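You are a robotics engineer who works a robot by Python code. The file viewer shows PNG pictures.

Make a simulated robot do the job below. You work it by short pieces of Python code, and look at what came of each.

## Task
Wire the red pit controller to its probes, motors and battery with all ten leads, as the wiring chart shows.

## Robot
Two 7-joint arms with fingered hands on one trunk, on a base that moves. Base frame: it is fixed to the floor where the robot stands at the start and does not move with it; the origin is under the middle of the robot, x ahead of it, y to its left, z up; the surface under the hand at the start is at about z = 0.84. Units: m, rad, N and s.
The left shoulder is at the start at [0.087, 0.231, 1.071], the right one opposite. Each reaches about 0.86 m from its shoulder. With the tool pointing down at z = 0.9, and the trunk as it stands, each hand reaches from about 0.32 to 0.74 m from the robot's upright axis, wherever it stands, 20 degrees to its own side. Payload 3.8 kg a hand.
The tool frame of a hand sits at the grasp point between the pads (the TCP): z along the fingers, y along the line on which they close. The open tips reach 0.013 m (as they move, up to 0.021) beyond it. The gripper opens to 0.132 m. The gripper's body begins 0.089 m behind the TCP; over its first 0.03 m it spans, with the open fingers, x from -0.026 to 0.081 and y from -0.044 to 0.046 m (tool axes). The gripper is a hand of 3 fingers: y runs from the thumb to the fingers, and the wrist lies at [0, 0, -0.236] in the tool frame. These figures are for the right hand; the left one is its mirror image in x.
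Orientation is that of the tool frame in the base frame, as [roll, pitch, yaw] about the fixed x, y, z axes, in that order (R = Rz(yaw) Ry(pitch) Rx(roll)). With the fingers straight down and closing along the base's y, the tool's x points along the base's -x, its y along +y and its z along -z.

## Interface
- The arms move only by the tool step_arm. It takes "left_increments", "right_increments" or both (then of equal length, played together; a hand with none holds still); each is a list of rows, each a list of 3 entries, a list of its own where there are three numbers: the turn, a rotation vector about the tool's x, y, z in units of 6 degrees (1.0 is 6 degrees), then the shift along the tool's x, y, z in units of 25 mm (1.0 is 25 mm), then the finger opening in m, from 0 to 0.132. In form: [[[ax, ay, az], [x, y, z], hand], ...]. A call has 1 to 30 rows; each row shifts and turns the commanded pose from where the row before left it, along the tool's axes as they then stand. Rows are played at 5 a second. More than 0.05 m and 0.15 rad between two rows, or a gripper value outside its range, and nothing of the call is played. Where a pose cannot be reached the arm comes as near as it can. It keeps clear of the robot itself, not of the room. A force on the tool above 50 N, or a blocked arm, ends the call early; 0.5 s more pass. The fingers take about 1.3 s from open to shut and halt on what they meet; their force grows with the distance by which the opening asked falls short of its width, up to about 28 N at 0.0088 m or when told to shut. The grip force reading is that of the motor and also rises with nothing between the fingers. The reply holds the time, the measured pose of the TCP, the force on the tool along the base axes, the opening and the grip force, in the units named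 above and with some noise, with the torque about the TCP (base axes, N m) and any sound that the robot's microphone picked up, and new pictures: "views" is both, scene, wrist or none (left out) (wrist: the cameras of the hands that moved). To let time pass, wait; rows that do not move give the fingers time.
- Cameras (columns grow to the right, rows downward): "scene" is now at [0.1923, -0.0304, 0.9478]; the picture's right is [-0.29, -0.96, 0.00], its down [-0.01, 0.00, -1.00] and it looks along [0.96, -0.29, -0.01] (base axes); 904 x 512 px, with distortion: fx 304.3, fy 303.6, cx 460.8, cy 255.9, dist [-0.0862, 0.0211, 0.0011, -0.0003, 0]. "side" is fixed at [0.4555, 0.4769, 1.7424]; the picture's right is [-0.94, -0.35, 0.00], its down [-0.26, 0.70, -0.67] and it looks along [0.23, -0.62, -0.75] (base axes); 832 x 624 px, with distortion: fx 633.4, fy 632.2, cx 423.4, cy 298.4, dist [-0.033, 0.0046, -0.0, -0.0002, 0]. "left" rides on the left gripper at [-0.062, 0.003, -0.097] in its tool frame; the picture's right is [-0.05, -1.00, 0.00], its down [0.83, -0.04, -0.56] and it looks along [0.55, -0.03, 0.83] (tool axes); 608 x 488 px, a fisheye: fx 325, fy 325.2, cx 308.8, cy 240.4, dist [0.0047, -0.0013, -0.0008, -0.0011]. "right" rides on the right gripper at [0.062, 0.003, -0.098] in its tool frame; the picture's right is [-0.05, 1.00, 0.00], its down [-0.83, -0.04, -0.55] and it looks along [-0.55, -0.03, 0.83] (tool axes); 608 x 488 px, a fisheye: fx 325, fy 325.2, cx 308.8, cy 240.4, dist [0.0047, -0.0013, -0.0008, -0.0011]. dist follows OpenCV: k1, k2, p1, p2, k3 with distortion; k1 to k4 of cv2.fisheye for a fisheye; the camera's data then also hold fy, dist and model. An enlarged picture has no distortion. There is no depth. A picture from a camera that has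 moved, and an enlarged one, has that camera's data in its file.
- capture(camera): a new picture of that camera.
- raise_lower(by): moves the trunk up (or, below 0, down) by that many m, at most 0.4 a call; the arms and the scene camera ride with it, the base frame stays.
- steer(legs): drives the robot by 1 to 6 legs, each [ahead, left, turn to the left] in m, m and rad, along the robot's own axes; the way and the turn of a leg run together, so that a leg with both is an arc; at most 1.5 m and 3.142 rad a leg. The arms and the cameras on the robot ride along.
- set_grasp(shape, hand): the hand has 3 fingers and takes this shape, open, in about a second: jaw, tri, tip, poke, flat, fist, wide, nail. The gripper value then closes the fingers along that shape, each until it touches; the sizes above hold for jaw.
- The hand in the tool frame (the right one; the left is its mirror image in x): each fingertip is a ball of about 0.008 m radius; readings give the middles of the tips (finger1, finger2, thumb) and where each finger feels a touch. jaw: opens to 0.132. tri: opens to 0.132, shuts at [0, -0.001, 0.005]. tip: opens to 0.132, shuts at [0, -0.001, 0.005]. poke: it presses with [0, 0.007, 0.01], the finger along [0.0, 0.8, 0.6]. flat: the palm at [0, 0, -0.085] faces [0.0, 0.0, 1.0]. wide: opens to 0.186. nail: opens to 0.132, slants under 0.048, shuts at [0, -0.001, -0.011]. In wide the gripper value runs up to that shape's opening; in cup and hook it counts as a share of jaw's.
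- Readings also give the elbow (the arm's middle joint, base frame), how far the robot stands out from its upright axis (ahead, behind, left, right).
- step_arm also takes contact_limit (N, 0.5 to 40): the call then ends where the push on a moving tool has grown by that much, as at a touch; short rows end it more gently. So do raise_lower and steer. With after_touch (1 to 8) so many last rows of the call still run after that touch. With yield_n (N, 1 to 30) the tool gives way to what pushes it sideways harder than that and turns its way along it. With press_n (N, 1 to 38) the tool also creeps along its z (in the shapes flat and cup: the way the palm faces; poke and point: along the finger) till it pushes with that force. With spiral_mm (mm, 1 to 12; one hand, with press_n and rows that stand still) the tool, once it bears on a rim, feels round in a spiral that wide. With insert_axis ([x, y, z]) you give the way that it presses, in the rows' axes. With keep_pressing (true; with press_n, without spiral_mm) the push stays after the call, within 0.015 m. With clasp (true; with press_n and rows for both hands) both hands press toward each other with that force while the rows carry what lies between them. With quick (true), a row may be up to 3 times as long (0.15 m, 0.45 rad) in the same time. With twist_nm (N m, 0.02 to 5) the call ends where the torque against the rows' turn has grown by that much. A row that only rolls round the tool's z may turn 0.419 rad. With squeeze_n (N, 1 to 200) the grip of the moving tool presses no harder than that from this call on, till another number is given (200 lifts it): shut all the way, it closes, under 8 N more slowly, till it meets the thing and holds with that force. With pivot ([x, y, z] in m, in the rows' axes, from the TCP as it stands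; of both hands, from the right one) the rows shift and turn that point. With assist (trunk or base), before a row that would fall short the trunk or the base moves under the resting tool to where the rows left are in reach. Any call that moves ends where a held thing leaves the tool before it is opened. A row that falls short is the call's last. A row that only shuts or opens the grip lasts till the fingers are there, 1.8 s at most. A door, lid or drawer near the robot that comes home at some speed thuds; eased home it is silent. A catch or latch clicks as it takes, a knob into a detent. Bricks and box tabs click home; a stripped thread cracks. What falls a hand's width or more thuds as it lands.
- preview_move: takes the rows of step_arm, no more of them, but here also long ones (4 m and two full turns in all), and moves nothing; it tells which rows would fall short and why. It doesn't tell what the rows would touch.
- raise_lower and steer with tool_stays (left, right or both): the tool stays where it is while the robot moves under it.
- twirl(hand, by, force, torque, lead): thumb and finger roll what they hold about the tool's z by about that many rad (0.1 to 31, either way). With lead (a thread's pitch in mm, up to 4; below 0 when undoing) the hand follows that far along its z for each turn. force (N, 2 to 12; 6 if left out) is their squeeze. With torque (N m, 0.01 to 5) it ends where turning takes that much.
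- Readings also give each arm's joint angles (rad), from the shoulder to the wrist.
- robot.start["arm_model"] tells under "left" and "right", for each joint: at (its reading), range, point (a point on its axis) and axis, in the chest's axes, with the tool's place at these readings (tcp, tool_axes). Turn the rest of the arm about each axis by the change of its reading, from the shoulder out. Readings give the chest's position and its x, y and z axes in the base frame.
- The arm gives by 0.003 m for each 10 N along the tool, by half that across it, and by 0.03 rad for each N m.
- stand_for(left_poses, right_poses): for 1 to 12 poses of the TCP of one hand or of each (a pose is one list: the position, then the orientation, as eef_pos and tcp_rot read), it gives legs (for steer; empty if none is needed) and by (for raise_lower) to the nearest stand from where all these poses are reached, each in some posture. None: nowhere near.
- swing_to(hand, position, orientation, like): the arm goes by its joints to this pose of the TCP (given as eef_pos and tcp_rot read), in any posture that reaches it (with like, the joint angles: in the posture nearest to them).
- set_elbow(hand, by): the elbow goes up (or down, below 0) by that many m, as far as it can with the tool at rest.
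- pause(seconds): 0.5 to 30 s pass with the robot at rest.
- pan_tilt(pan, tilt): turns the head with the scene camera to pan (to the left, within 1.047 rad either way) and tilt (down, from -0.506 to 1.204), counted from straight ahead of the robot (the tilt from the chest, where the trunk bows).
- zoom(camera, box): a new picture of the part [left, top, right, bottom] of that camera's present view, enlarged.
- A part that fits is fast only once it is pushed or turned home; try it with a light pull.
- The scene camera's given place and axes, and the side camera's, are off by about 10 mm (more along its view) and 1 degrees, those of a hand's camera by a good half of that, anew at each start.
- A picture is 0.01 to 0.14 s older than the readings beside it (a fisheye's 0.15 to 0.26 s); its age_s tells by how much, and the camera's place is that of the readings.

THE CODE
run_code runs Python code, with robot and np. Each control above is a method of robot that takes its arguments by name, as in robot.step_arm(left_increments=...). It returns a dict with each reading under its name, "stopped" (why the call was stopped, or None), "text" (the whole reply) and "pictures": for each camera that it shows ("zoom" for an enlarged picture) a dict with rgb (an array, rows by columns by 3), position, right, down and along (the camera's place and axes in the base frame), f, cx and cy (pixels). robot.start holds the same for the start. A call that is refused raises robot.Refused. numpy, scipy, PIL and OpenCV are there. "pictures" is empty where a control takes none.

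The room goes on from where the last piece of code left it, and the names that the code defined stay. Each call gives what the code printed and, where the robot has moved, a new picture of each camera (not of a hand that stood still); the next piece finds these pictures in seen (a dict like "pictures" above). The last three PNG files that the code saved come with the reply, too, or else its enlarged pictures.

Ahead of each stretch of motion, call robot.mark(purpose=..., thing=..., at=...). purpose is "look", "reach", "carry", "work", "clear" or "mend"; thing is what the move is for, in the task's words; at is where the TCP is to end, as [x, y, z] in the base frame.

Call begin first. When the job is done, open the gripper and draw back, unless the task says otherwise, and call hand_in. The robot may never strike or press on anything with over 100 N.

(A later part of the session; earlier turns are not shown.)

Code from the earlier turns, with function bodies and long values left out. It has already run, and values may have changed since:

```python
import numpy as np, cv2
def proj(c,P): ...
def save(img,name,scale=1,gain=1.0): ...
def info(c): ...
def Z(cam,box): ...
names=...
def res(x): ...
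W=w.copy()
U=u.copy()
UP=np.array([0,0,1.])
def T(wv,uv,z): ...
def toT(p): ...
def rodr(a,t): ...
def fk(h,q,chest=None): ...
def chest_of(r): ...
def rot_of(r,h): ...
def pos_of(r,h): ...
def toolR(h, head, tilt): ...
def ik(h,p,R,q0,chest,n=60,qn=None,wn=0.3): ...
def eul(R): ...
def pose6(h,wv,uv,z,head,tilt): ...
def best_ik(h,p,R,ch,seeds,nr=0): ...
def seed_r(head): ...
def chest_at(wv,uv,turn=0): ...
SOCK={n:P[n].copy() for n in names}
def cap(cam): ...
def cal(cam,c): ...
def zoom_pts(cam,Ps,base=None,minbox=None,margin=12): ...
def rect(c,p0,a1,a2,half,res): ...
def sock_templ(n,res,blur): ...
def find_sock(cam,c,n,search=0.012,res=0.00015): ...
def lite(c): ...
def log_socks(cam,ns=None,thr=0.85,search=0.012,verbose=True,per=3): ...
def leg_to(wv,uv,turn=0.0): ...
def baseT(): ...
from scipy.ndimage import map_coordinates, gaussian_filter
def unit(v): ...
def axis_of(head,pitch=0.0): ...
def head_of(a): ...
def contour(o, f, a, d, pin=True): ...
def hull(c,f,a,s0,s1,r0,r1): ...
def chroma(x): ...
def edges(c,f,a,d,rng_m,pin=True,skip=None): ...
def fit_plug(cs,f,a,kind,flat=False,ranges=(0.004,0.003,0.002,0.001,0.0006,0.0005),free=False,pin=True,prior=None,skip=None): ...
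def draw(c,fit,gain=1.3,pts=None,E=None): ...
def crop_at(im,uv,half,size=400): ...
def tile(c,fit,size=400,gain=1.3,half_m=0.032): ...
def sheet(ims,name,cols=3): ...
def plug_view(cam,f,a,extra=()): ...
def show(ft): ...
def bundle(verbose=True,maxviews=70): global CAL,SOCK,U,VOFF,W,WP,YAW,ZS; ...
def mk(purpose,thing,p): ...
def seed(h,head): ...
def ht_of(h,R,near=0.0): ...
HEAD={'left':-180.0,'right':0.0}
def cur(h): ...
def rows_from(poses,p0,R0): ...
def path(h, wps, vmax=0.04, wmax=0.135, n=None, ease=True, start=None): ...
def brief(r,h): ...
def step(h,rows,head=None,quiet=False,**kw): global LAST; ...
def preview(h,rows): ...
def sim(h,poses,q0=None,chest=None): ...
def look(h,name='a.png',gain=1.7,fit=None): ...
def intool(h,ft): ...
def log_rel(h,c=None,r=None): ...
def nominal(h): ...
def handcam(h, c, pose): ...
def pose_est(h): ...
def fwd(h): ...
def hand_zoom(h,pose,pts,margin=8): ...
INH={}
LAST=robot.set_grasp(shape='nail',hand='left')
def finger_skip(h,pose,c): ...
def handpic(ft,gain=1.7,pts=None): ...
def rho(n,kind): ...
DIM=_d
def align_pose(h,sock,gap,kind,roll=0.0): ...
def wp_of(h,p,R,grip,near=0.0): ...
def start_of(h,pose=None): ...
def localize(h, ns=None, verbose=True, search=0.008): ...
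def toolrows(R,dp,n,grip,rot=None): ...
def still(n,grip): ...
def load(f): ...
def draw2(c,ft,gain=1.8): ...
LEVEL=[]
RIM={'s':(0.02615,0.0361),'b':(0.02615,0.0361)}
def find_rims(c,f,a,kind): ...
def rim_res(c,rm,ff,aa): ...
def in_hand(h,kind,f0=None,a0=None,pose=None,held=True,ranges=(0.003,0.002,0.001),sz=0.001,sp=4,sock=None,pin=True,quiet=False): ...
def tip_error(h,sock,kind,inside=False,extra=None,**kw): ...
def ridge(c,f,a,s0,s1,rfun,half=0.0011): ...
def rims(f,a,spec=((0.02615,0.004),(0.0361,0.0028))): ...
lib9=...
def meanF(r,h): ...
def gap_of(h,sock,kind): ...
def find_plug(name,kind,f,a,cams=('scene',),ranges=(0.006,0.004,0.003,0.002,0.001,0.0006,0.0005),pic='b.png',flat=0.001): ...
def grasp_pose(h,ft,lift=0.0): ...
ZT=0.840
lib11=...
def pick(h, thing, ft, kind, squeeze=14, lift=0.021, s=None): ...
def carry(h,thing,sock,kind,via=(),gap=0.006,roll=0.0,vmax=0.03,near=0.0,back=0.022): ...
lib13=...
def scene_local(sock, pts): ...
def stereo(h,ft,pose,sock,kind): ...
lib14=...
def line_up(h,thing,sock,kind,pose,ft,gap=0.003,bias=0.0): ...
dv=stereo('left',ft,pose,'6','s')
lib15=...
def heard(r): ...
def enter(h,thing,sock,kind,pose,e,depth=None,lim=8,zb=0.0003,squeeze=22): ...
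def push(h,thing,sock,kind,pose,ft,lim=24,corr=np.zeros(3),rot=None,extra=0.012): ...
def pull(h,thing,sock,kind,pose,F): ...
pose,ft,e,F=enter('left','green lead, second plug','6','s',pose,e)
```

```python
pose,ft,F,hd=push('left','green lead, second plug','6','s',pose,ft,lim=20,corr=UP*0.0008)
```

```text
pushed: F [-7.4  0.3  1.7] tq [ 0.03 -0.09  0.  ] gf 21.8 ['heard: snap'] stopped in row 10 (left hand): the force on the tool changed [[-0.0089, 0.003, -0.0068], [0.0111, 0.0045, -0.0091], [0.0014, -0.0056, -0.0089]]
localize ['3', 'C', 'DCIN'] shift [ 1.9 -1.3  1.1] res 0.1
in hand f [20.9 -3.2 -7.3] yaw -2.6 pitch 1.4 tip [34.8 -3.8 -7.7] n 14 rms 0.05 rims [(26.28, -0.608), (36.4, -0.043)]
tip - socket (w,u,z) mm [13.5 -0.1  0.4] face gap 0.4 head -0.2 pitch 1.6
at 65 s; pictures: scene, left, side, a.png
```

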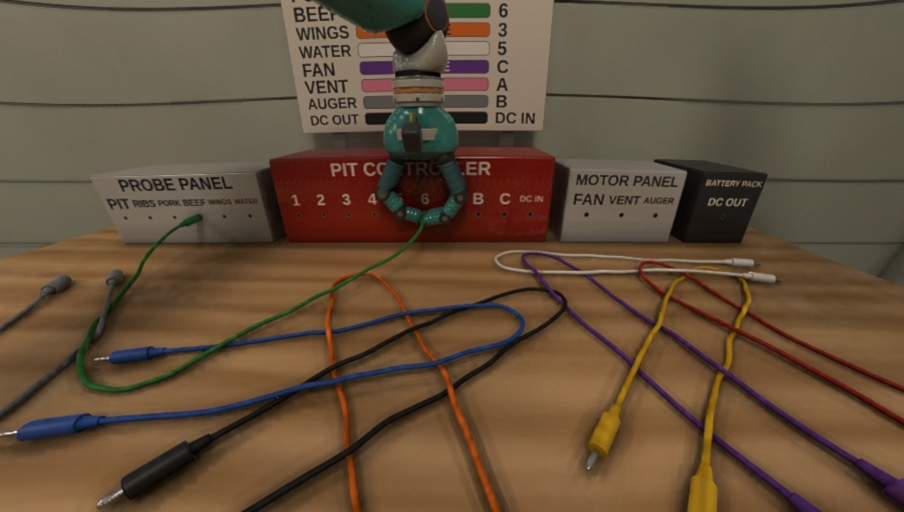

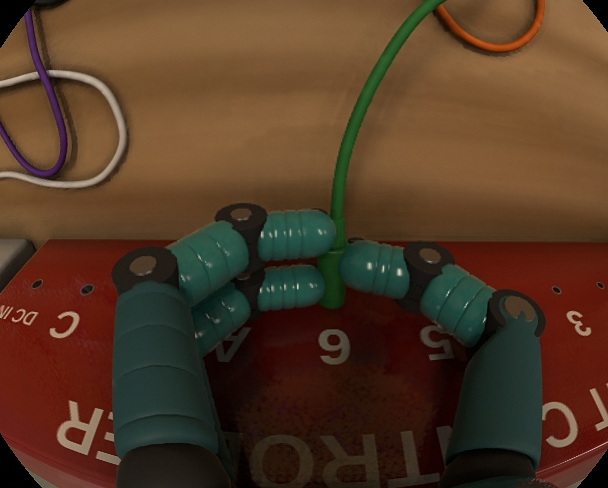

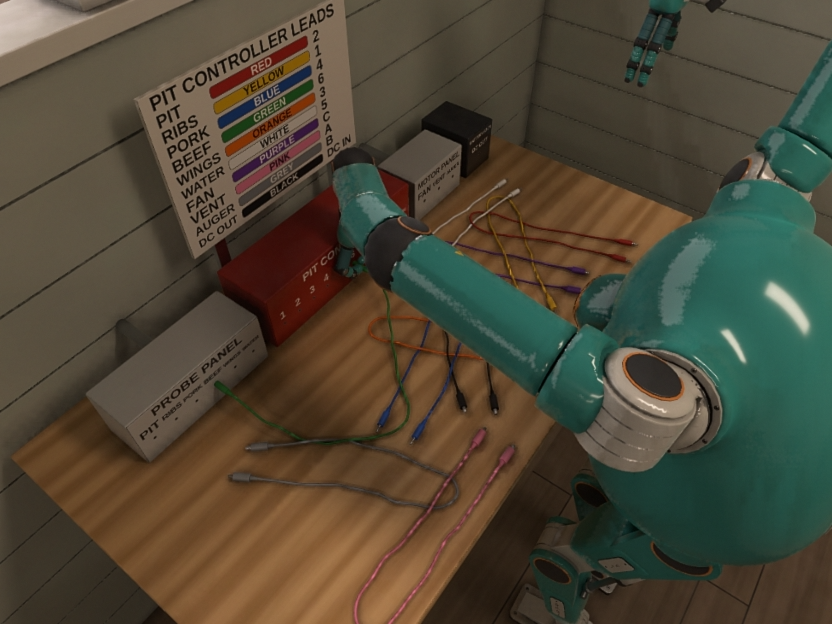

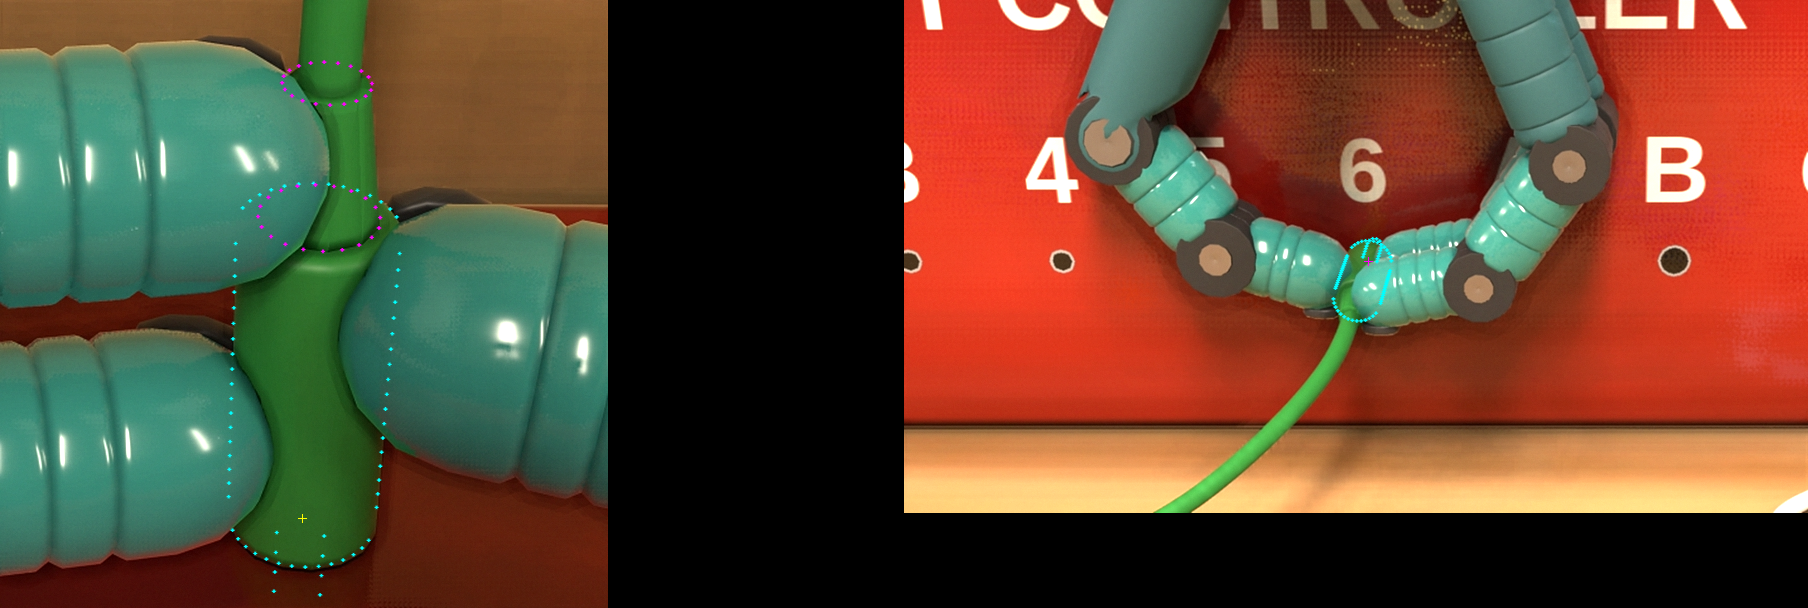

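```python
ok,pose,F=pull('left','green lead, second plug','6','s',pose,F); print(ok)
z=Z('side',[210,370,480,560]); save(z['rgb'],'a.png',gain=1.6)
cs_=cal('side',z)
g1=find_plug('GR1','b',T(0.812,0.356,ZT+0.0064),axis_of(38),cams=('side','scene'),pic='b.png',ranges=(0.009,0.006,0.004,0.002,0.001,0.0006))
g2=find_plug('GR2','b',T(0.786,0.407,ZT+0.0064),axis_of(33),cams=('side','scene'),pic='c.png',ranges=(0.009,0.006,0.004,0.002,0.001,0.0006))
```

```text
pull F [ 3.5 -2.1  0.5] gap 0.4 []
True
GR1 f(T)=[0.8154 0.3585 0.8464] head 36.3 pitch -0.0 n=27 rms=0.06
GR2 f(T)=[0.7859 0.4123 0.8469] head 31.9 pitch -0.2 n=117 rms=0.04
at 66 s; pictures: scene, side, a.png, b.png, c.png
```

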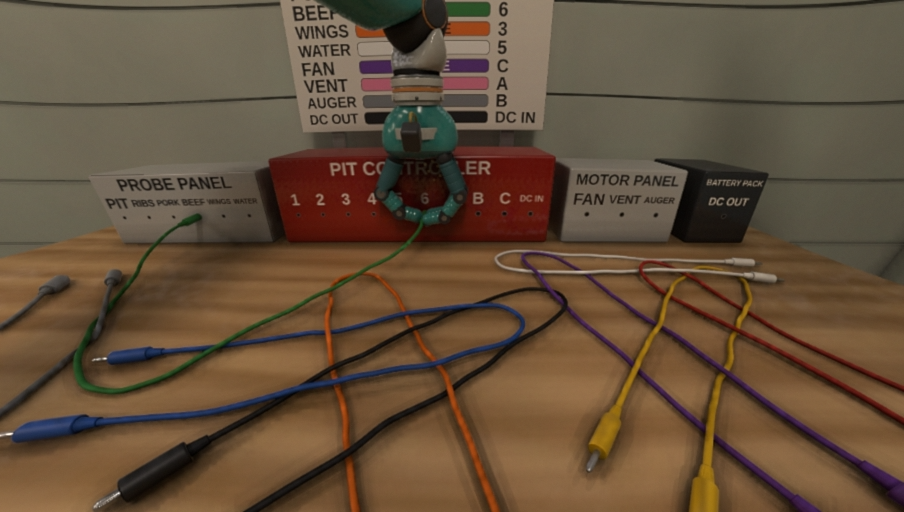

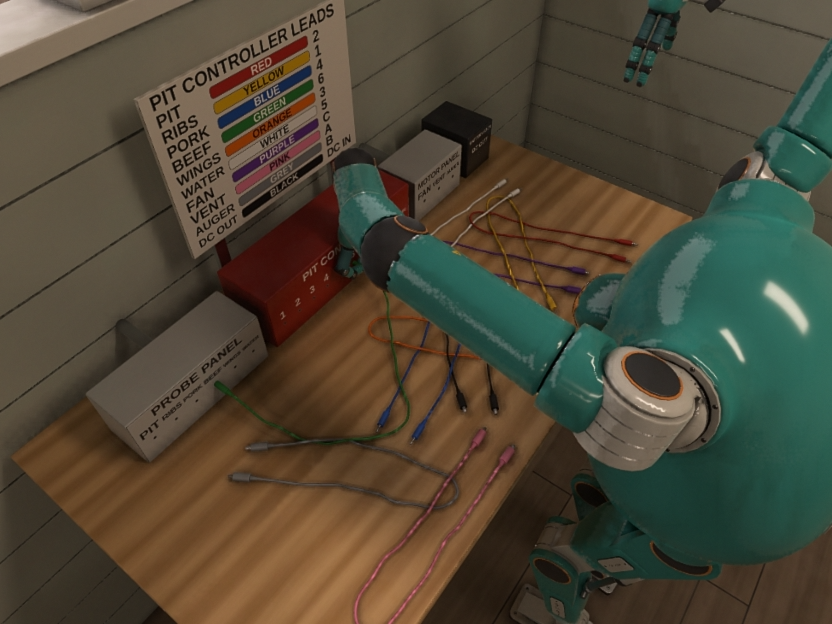

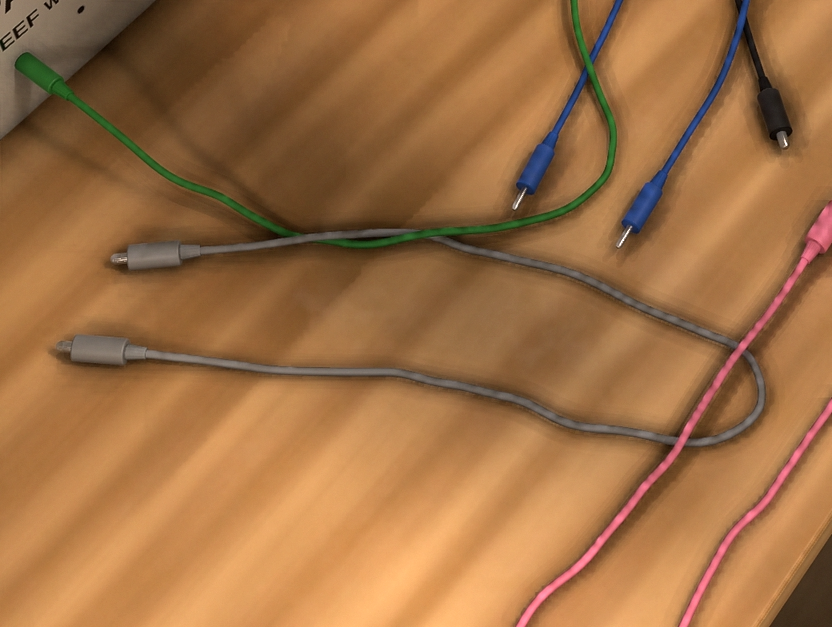

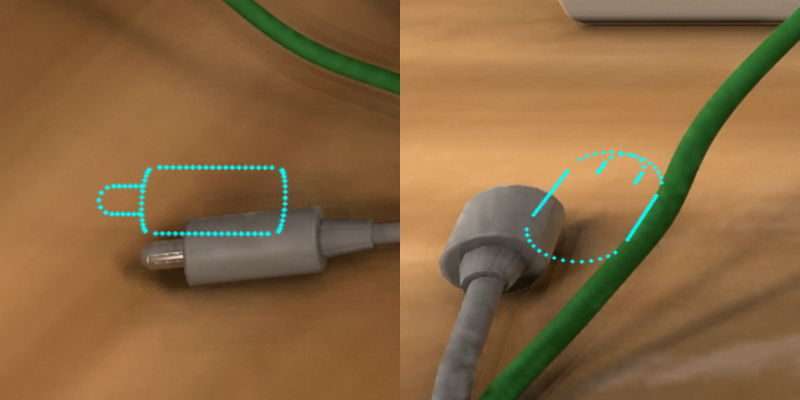

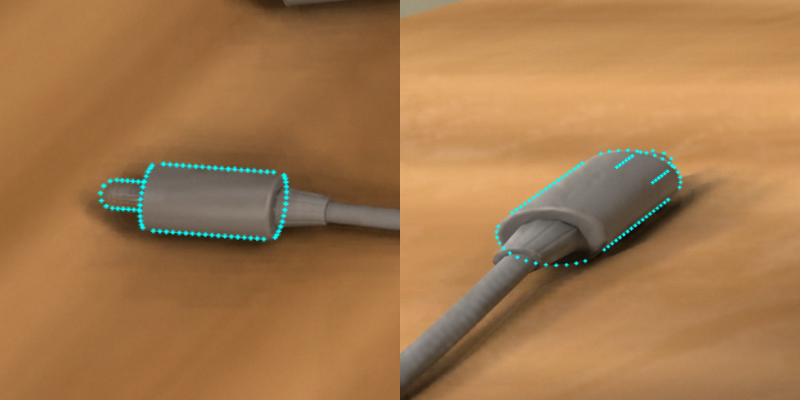

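```python
lib16=r'''
OPEN={'s':0.022,'b':0.024}
def release(h,thing,pose,F,kind,g=None):
    R=pose[1]; g=g or (0.017 if kind=='s' else 0.019); mk('clear',thing,pose[0]+UP*0.022)
    r=step(h,toolrows(R,W*F[0]/2800,1,g)+still(1,g),quiet=True); print('released, width',r[h+'_width'],heard(r),r.get(h+'_touch')); 
    st=start_of(h); return st,(st[0]-st[1][:,2]*0.02-W*0.004,st[2],st[3],g,st[4])
def reach(h,thing,g,kind,via=(),start=None,near=None,vmax=0.04,tilt=0.0,go=True):
    pg,hd=grasp_pose(h,g,0.013); near=HEAD[h] if near is None else near; hd+=360*np.round((near-hd)/360); o=OPEN[kind]; mk('reach',thing,pg)
    rows,ps,he=path(h,list(via)+[(pg+UP*0.022,hd,tilt,o),(pg,hd,tilt,o)],vmax=vmax,start=start or start_of(h))
    pv=preview(h,rows) if len(rows)<=30 else preview(h,rows_from(ps[1::2]+([ps[-1]] if len(ps)%2 else []),*(start or start_of(h))[:2]))
    print(len(rows),pv.split('\n')[0][:400],'| sim',sim(h,ps)[1:])
    if not pv.startswith('every') or not go: return None
    r=step(h,rows,head=he); log_rel(h)
    if r['stopped']: return None
    pose=pose_est(h); ft=in_hand(h,kind,(g['f']-pose[0])@pose[1],g['a']@pose[1],pose,held=False,ranges=(0.005,0.003,0.002,0.001)); print(show(ft)); save(draw2(ft['cs'][0],ft),'a.png'); return ft
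'''
open('lib16.py','w').write(lib16); exec(lib16)
st,up=release('left','green lead, second plug',pose,F,'s')
ft=reach('left','grey lead, first plug',g2,'b',via=[up,(T(0.81,0.15,0.925),10,0,0.024)],start=st)
```

```text
released, width 0.0155 [] None
14 every row is in reach | sim (np.float64(0.0), np.float64(0.43))
t=69.9 left T=[0.7714 0.3987 0.8515] head 31.8 tilt -0.2 roll [ 0.1  0.  -0. ] F(w,u,z)=[-0.7 -0.2 -0.4] width 0.0226 gf 0.1 q=[ 1.84  1.42 -2.05  1.47 -1.2   1.02  2.37] stop=None
   > left joints allow a turn about the tool's z of: [5.411, -0.698]
in hand f [18.7 -4.   6.4] yaw 0.2 pitch 0.2 tip [28.9 -3.9  6.3] n 59 rms 0.03 rims [(26.28, -0.588), (36.35, -0.046)]
f(T)=[0.7852 0.4128 0.8452] head 31.6 pitch 0.1 n=59 rms=0.03
at 70 s; pictures: scene, left, side, a.png
```

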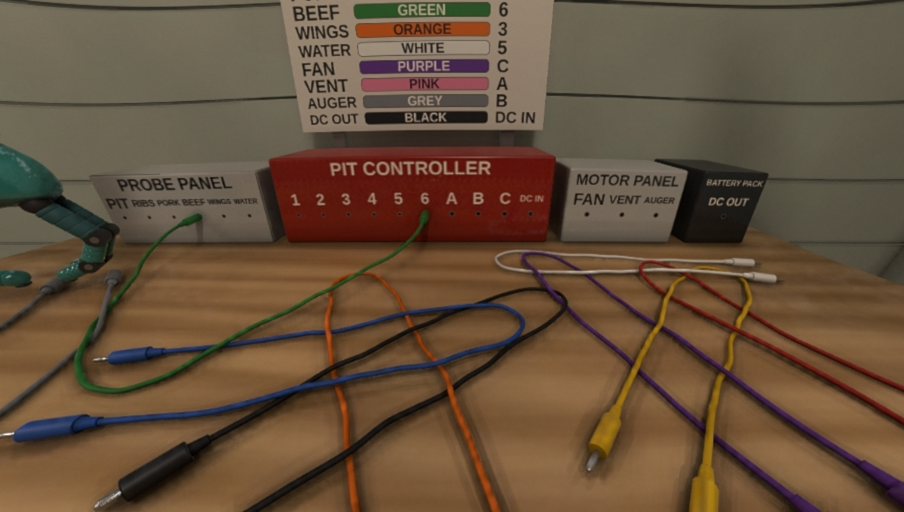

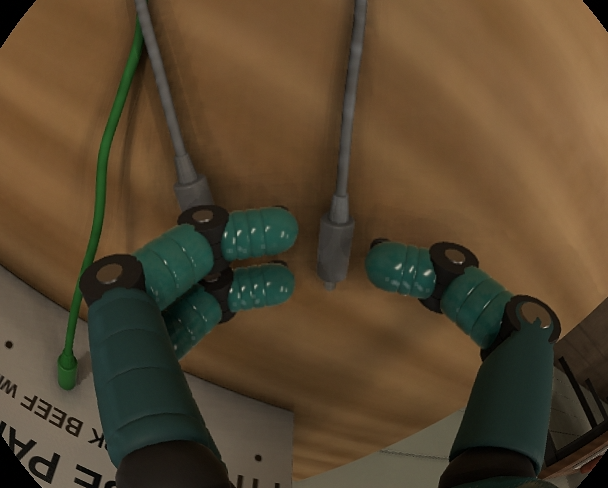

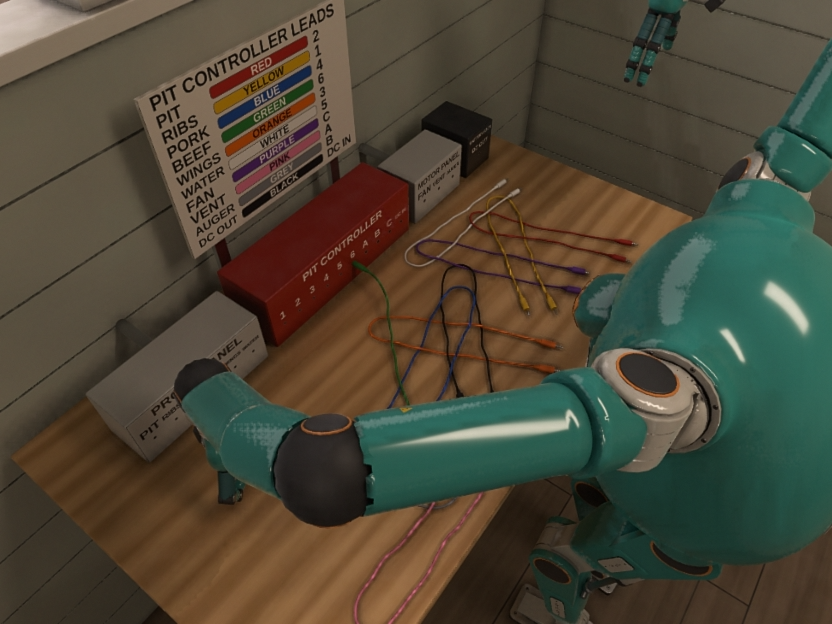

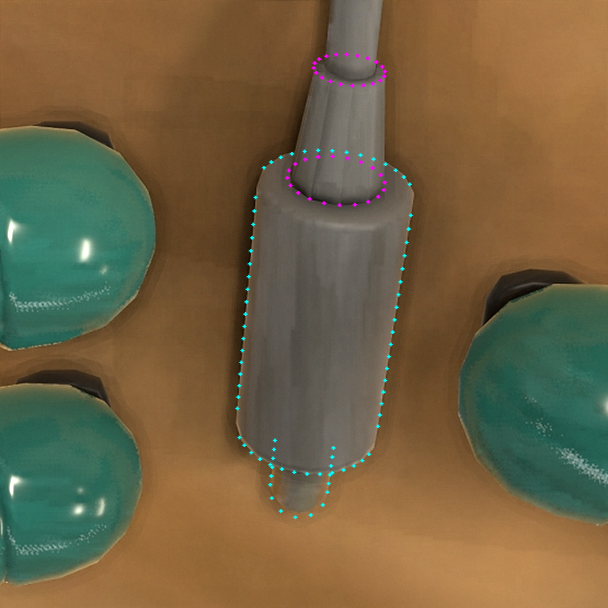

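```python
lib11=lib11.replace("lift=0.021,s=None):","lift=0.021,s=None,tilt=0.0,press=3):").replace("rows=[[[0,0,float(yaw/np.radians(6)/2)],[float(d[0]/0.05),float(d[1]/0.05),float((dz-0.003)/0.05)],g]]*2+still(3,g)",
 "tl=np.radians(tilt)*fw[0]; d[0]+=tl*(0.008-(dz-0.003)/4)\n    rows=[[[0,float(tl/np.radians(6)/2),float(yaw/np.radians(6)/2)],[float(d[0]/0.05),float(d[1]/0.05),float((dz-0.0045)/0.05)],g]]*2+still(3,g)").replace("press_n=3","press_n=press").replace("unit(fw+[0,-0.05,0]))","unit(fw+[0,-0.05,np.radians(tilt)]))")
open('lib11.py','w').write(lib11); exec(lib11)
lib9=lib9.replace("if held: r+=[(m[2]-ZIN[kind])/sz,np.degrees((aa@R)[2])/(1.0 if first[0] else sp)]","if held: r+=[(m[2]-ZIN[kind])/sz,np.degrees((aa@R)[2]-a0[2])/(1.0 if first[0] else sp)]"); open('lib9.py','w').write(lib9); exec(lib9)
x=pick('left','grey lead, first plug',ft,'b',tilt=4)
```

```text
t=71.1 left T=[0.7684 0.4    0.8376] head 31.8 tilt 4.1 roll [-0.2 -0.  -0. ] F(w,u,z)=[0.9 0.5 3.6] width 0.0230 gf 0.0 q=[ 1.84  1.45 -2.07  1.56 -1.31  0.92  2.47] stop=None
   > left_mean force: [0.87, -0.69, 2.38]
   > left_touch: [[-0.0165, 0.0142, -0.0042], -, -]
   > right_mean force: [-0.12, 0.04, 0.29]
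   > left joints allow a turn about the tool's z of: [5.411, -0.524]
t=72.5 left T=[0.7681 0.4003 0.8374] head 31.9 tilt 3.8 roll [-0.2 -0.  -0. ] F(w,u,z)=[ 0.8 -0.8  1.2] width 0.0076 gf 13.7 q=[ 1.84  1.45 -2.07  1.56 -1.31  0.92  2.47] stop=None
   > left_mean force: [0.15, -0.92, 2.99]
   > left_touch: [[-0.012, 0.0069, -0.007], [0.0103, 0.0051, -0.0097], [-0.0001, -0.0075, -0.0109]]
   > right_mean force: [-0.03, 0.18, -0.16]
   > left joints allow a turn about the tool's z of: [5.411, -0.524]
in hand f [21.5 -3.5 -6.8] yaw -1.7 pitch -3.9 tip [31.7 -3.8 -6.1] n 28 rms 0.08 rims [(26.05, -0.515), (36.25, -0.036)]
t=73.5 left T=[0.7648 0.4001 0.858 ] head 31.7 tilt 4.0 roll [-0. -0. -0.] F(w,u,z)=[ 0.1 -0.1 -0.9] width 0.0056 gf 13.8 q=[ 1.87  1.48 -2.06  1.59 -1.32  0.97  2.48] stop=None
   > left_touch: [[-0.0099, 0.003, -0.0081], [0.0087, 0.005, -0.0054], [0.0016, -0.0067, -0.0075]]
   > left joints allow a turn about the tool's z of: [5.411, -0.524]
in hand f [20.4 -3.1 -5.8] yaw -5.0 pitch -4.4 tip [30.5 -4.  -5. ] n 21 rms 0.06 rims [(26.2, -0.49), (36.1, -0.019)]
at 74 s; pictures: scene, left, side, a.png
```

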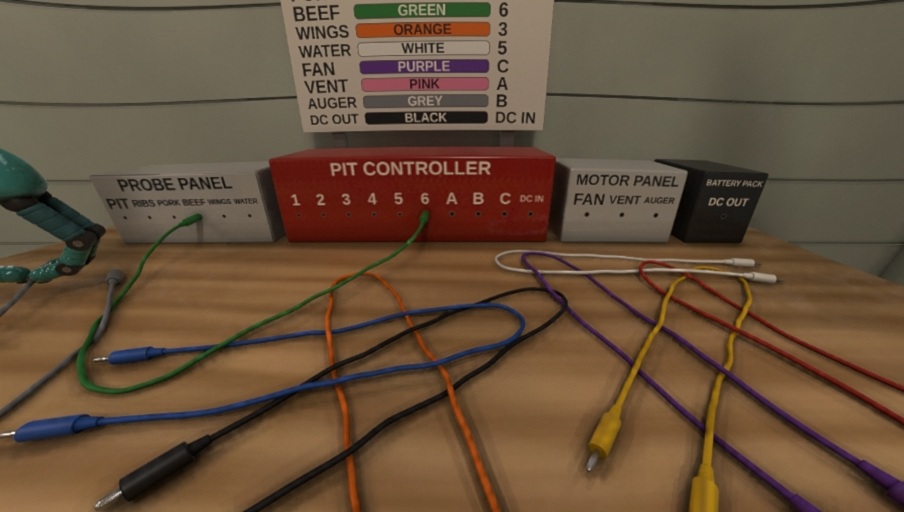

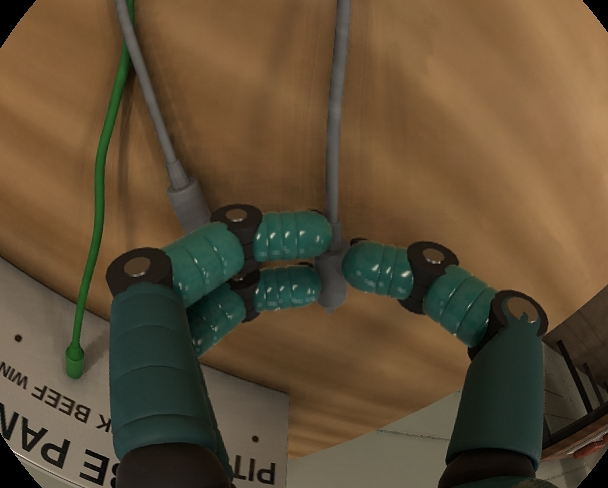

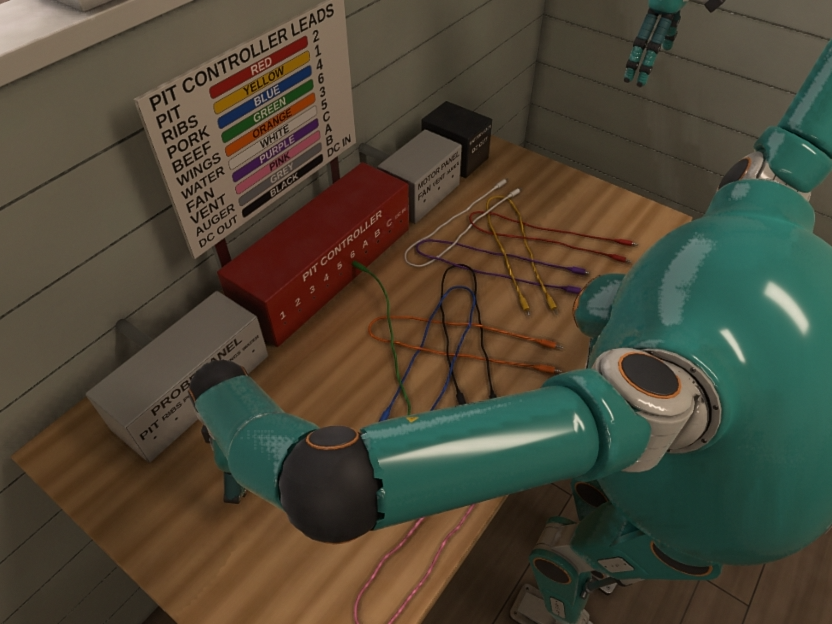

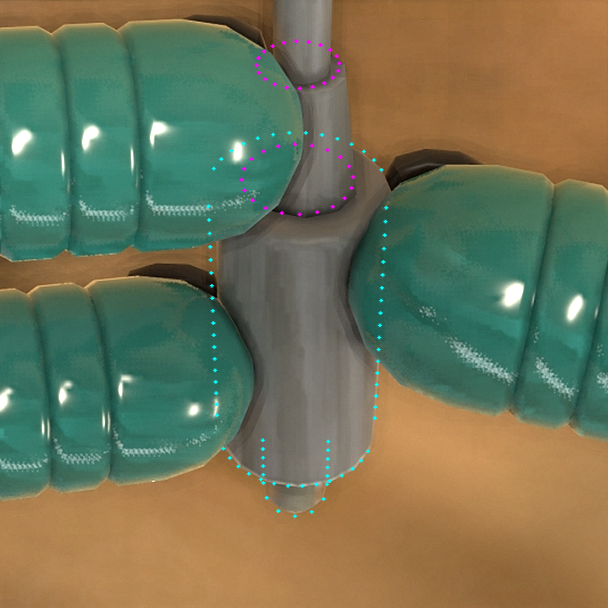

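```python
sheet([draw(x['cs'][0],None,1.8),handpic(x)],'a.png'); print(LAST['left_fingertips'])
```

```text
[[-0.0117, 0.0086, -0.0112], [0.0115, 0.0102, -0.0108], [0.0007, -0.0128, -0.0116]]
at 74 s; pictures: a.png
```

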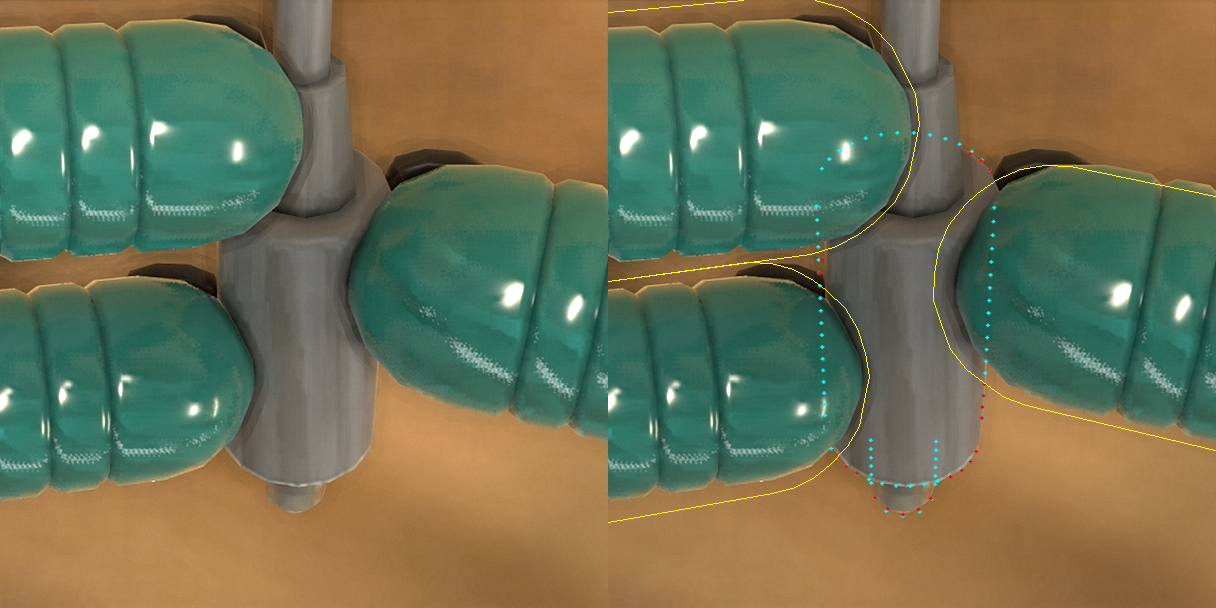

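```python
lib7b=r'''
def finger_skip(h,pose,c):
    tp=np.array(LAST[h+'_fingertips']); hs=[]
    sph=np.array([[np.cos(a)*np.cos(b),np.sin(a)*np.cos(b),np.sin(b)] for a in np.linspace(0,6.283,24) for b in np.linspace(-1.4,1.4,9)])
    for t in tp:
        sg=np.sign(t[1]); c0=t+[0,-sg*(0.0008 if sg>0 else -0.0002),0]; c1=t+[0,sg*0.02,-0.006]
        hs.append(cv2.convexHull(proj(c,pose[0]+np.vstack([c0+0.0086*sph,c1+0.0086*sph])@pose[1].T).astype(np.float32)))
        nl=np.array([[t[0]+dx,t[1]+sg*dy,z] for dx in(-0.0052,0.0052) for dy in(-0.0062,0.004) for z in(-0.0045,-0.002)])
        hs.append(cv2.convexHull(proj(c,pose[0]+nl@pose[1].T).astype(np.float32)))
    def skip(Pw,kind):
        p=proj(c,Pw)[0]; return any(cv2.pointPolygonTest(hh,(float(p[0]),float(p[1])),False)>0 for hh in hs)
    skip.hs=hs; return skip
SLV=dict(r0=0.004,r1=0.0028)
def sleeve_pts(o,f,a,kind):
    v=o-f; e1=unit(v-(v@a)*a); e2=np.cross(a,e1); s1,s2=RIM[kind]; out=[]
    for sg in (1,-1):
        for t in np.linspace(0.45,0.9,5): out.append((f-a*(s1+t*(s2-s1))+sg*e2*(SLV['r0']+t*(SLV['r1']-SLV['r0'])),sg*e2))
    return out
def sleeve_edges(c,f,a,kind,sk,rng=0.0008):
    out=[]; im=c['_sm']
    for i,(p,n) in enumerate(sleeve_pts(c['position'],f,a,kind)):
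        if sk(p+n*0.0008,0): continue
        ts=np.arange(-rng,rng,0.00004); uv=proj(c,[p+n*t for t in ts]); d=proj(c,p+n*0.00012)[0]-proj(c,p)[0]
        sm=lambda q: np.stack([map_coordinates(im[...,k],[q[:,1],q[:,0]],order=1,mode='nearest') for k in range(3)],-1)
        g=np.linalg.norm(chroma(sm(uv+d))-chroma(sm(uv-d)),axis=1)*np.exp(-0.5*(ts/rng)**2); j=int(np.argmax(g))
        if g[j]>0.08 and 0<j<len(ts)-1: out.append((i,uv[j],d/np.linalg.norm(d),np.linalg.norm(d)/0.00012,ts[j]))
    return out
def sleeve_res(c,se,ff,aa,kind):
    if not se: return []
    ps=sleeve_pts(c['position'],ff,aa,kind); uv=proj(c,[ps[i][0] for i,*_ in se]); return [float(np.clip((q-p)@n/sc/0.00022,-3,3)) for q,(i,p,n,sc,_) in zip(uv,se)]
'''
open('lib7b.py','w').write(lib7b); exec(lib7b)
for c_,fl in LEVEL[1:]: print([round(s[4]*1e3,2) for s in sleeve_edges(c_,fl['f'],fl['a'],'s',lambda p,k:False)])
print([round(s[4]*1e3,2) for s in sleeve_edges(ft['cs'][0],ft['f'],ft['a'],'b',lambda p,k:False)])
lib9=lib9.replace("rm=[]; first=[True]","rm=[]; se=[]; first=[True]").replace("return r+rim_res(c,rm,ff,aa)","return r+rim_res(c,rm,ff,aa)+sleeve_res(c,se,ff,aa,kind)").replace("rm[:]=find_rims(c,ft['f'],ft['a'],kind); ft=","rm[:]=find_rims(c,ft['f'],ft['a'],kind); se[:]=sleeve_edges(c,ft['f'],ft['a'],kind,sk,rg*1.2); ft=").replace("'rims',","'sleeve',len(se),'rims',")
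open('lib9.py','w').write(lib9); exec(lib9)
x=in_hand('left','b',sz=0.003)
c=plug_view('side',x['f'],x['a']); c2=plug_view('scene',x['f'],x['a'])
sheet([handpic(x),tile(c,x,608,1.8),tile(c2,x,608,1.8)],'a.png')
```

```text
[np.float64(0.08), np.float64(0.12), np.float64(0.12), np.float64(0.16), np.float64(0.12), np.float64(-0.4), np.float64(-0.44), np.float64(-0.44), np.float64(-0.44), np.float64(-0.48)]
[np.float64(-0.24), np.float64(-0.28), np.float64(-0.28), np.float64(-0.28), np.float64(-0.28), np.float64(-0.12), np.float64(-0.08), np.float64(-0.08), np.float64(-0.08), np.float64(-0.08)]
[np.float64(-0.08), np.float64(-0.08), np.float64(-0.08), np.float64(-0.12), np.float64(-0.08), np.float64(-0.0), np.float64(-0.0), np.float64(-0.0), np.float64(-0.0), np.float64(-0.0)]
in hand f [20.  -3.  -6.1] yaw -4.5 pitch -4.8 tip [30.1 -3.8 -5.3] n 17 rms 0.06 sleeve 5 rims [(26.15, -0.521), (36.05, -0.029)]
at 74 s; pictures: a.png
```

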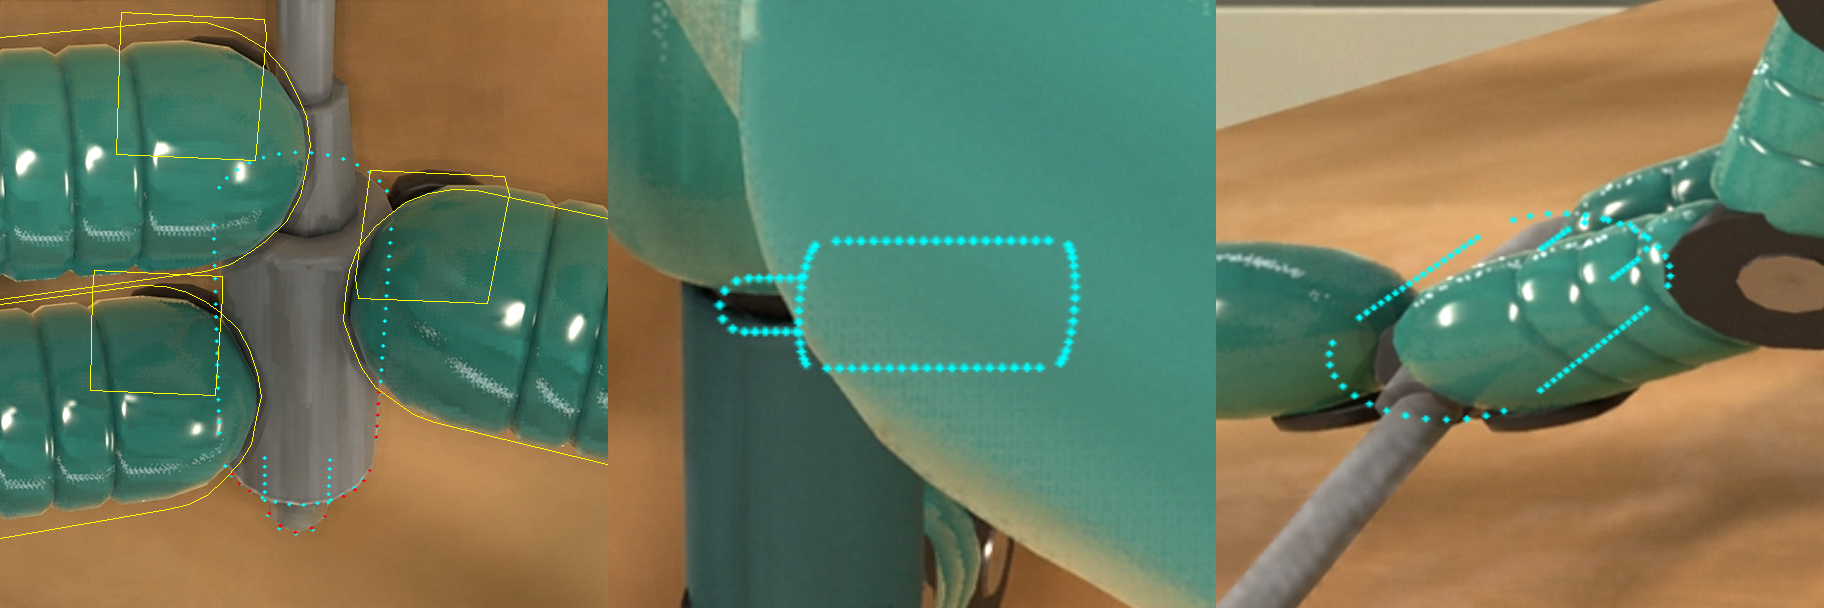

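```python
SLV=dict(r0=0.00388,r1=0.00268)
st=start_of('left'); p=st[0].copy(); p[2]=0.8425; p-=axis_of(st[2])*0.0005
mk('mend','grey lead, first plug',p)
rows,ps,he=path('left',[(p,st[2],0,0.0)],n=3,start=st)
r=step('left',rows+still(1,0.024)+still(1,0.024),head=he)
pose=pose_est('left'); f0=np.array([0.021,-0.003,(pose[0][2]-ZT-0.0064)])
ft=in_hand('left','b',f0,unit([1,-0.03,0]),pose,held=False,ranges=(0.005,0.003,0.002,0.001)); print(show(ft)); save(draw2(ft['cs'][0],ft),'b.png')
```

```text
t=75.2 left T=[0.764  0.4011 0.8424] head 31.8 tilt 0.1 roll [ 0. -0.  0.] F(w,u,z)=[ 0.5 -0.6  0.6] width 0.0239 gf 0.0 q=[ 1.82  1.43 -2.04  1.5  -1.22  1.    2.39] stop=None
   > left_mean force: [0.37, -0.19, -0.44]
   > right_mean force: [0.26, 0.01, -0.24]
   > left joints allow a turn about the tool's z of: [5.411, -0.698]
in hand f [21.2 -3.9 -5. ] yaw -6.6 pitch -0.3 tip [31.3 -5.1 -4.9] n 55 rms 0.03 sleeve 10 rims [(26.1, -0.491), (36.2, -0.044)]
f(T)=[0.7804 0.4147 0.8467] head 38.4 pitch -0.2 n=55 rms=0.03
at 75 s; pictures: scene, left, side, b.png
```

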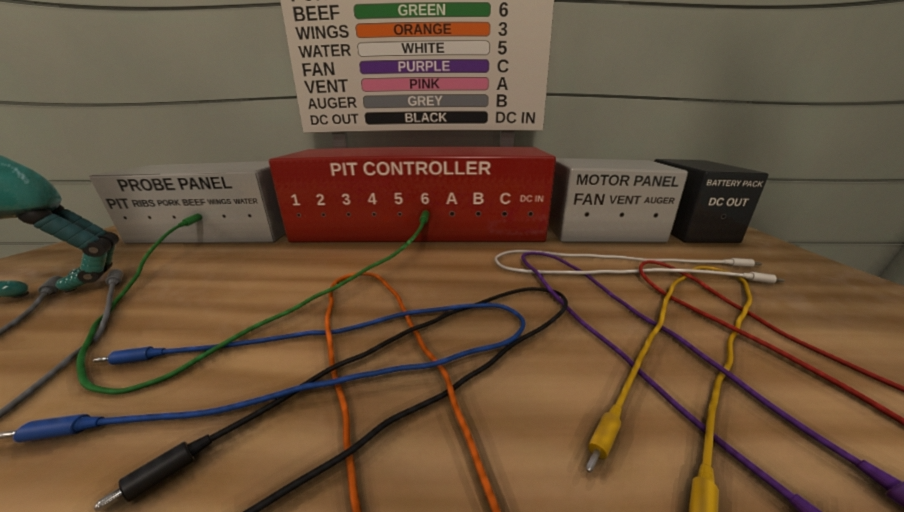

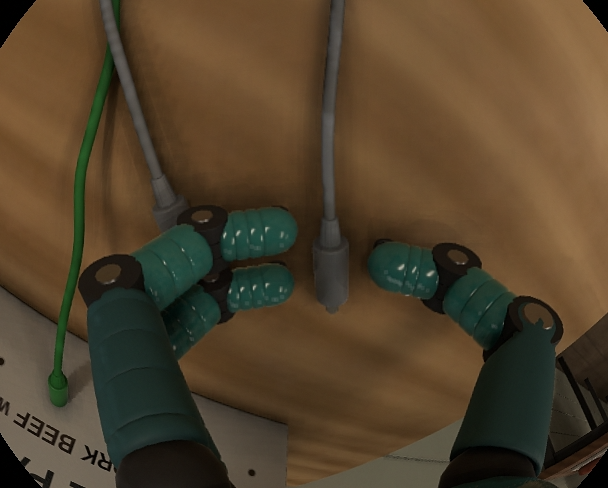

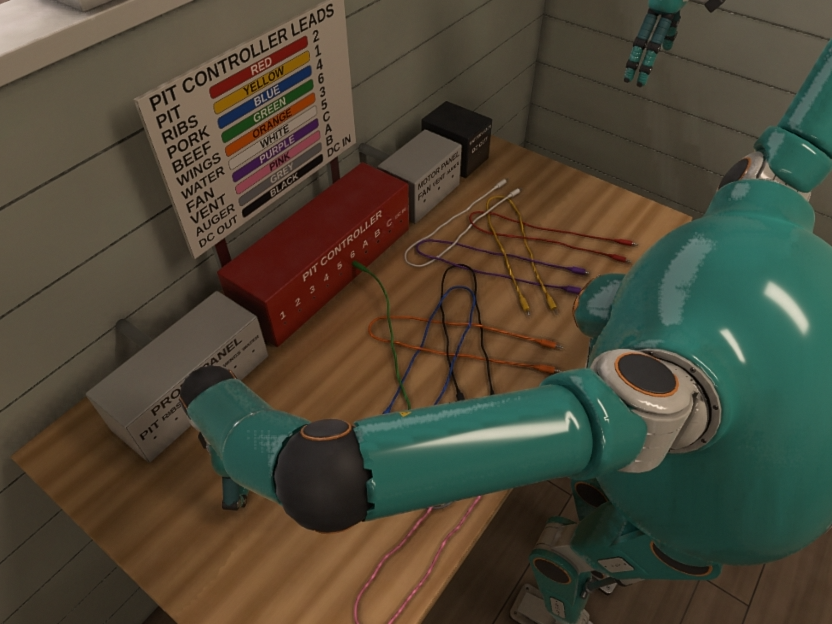

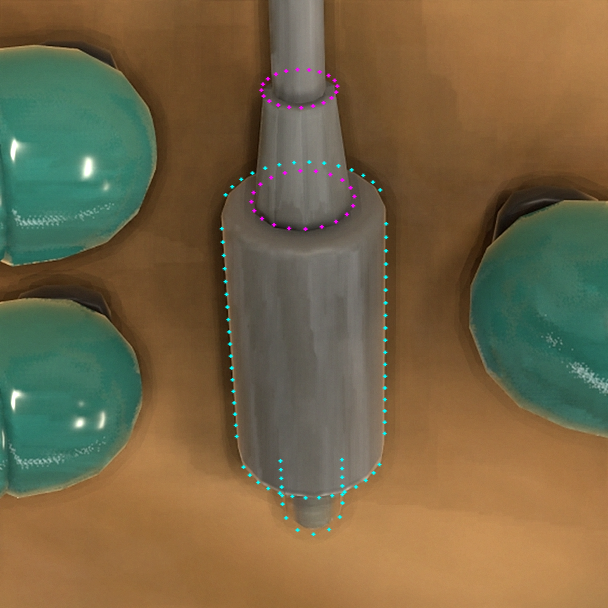

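```python
YAW0={'s':-2.5,'b':-5.5}
lib11=lib11.replace("yaw=np.arcsin(ft['at'][1])*fw[0];","yaw=(np.arcsin(ft['at'][1])-np.radians(YAW0[kind]))*fw[0];").replace("if abs(yaw)<0.015: yaw=0","if abs(yaw)<0.025: yaw=0").replace("float((dz-0.0045)/0.05)","float(max(dz-0.0035,0)/0.05)").replace("unit(fw+[0,-0.05,np.radians(tilt)]))","unit(fw+[0,np.radians(YAW0[kind]),np.radians(tilt)]))")
open('lib11.py','w').write(lib11); exec(lib11)
x=pick('left','grey lead, first plug',ft,'b',squeeze=11,press=4)
```

```text
t=76.4 left T=[0.7645 0.3982 0.8374] head 31.8 tilt 0.2 roll [-0. -0. -0.] F(w,u,z)=[-0.4 -0.5  5.7] width 0.0246 gf 0.1 q=[ 1.81  1.43 -2.04  1.5  -1.23  0.98  2.4 ] stop=None
   > left_mean force: [-0.43, 0.08, 2.43]
   > left_touch: [[-0.0114, 0.0171, -0.002], [0.0113, 0.0162, -0.0026], [-0.0003, -0.0208, -0.0023]]
   > right_mean force: [0.21, -0.15, 0.0]
   > left joints allow a turn about the tool's z of: [5.411, -0.698]
t=77.8 left T=[0.7644 0.3983 0.8372] head 31.8 tilt 0.2 roll [-0. -0. -0.] F(w,u,z)=[ 0.7 -0.7  2.2] width 0.0074 gf 10.7 q=[ 1.81  1.43 -2.04  1.5  -1.23  0.98  2.4 ] stop=None
   > left_mean force: [0.27, -0.28, 4.44]
   > left_touch: [[-0.0108, 0.0046, -0.01], [0.0107, 0.0057, -0.009], [0.001, -0.0073, -0.0111]]
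   > right_mean force: [0.14, 0.12, -0.22]
   > left joints allow a turn about the tool's z of: [5.411, -0.698]
in hand f [22.5 -3.9 -9.2] yaw -4.8 pitch -0.9 tip [32.6 -4.7 -9. ] n 29 rms 0.04 sleeve 5 rims [(26.05, -0.5), (36.2, -0.04)]
t=78.8 left T=[0.7637 0.3993 0.8561] head 31.8 tilt 0.2 roll [ 0. -0.  0.] F(w,u,z)=[-0.2 -0.2 -0.1] width 0.0066 gf 10.9 q=[ 1.85  1.46 -2.03  1.52 -1.23  1.03  2.4 ] stop=None
   > left_touch: [[-0.0106, 0.0029, -0.0115], [0.0115, 0.0053, -0.0107], [0.0012, -0.0067, -0.0106]]
   > left joints allow a turn about the tool's z of: [5.411, -0.698]
in hand f [22.8 -3.7 -9. ] yaw -4.6 pitch -0.9 tip [32.9 -4.5 -8.8] n 30 rms 0.08 sleeve 5 rims [(26.15, -0.516)]
at 79 s; pictures: scene, left, side, a.png
```

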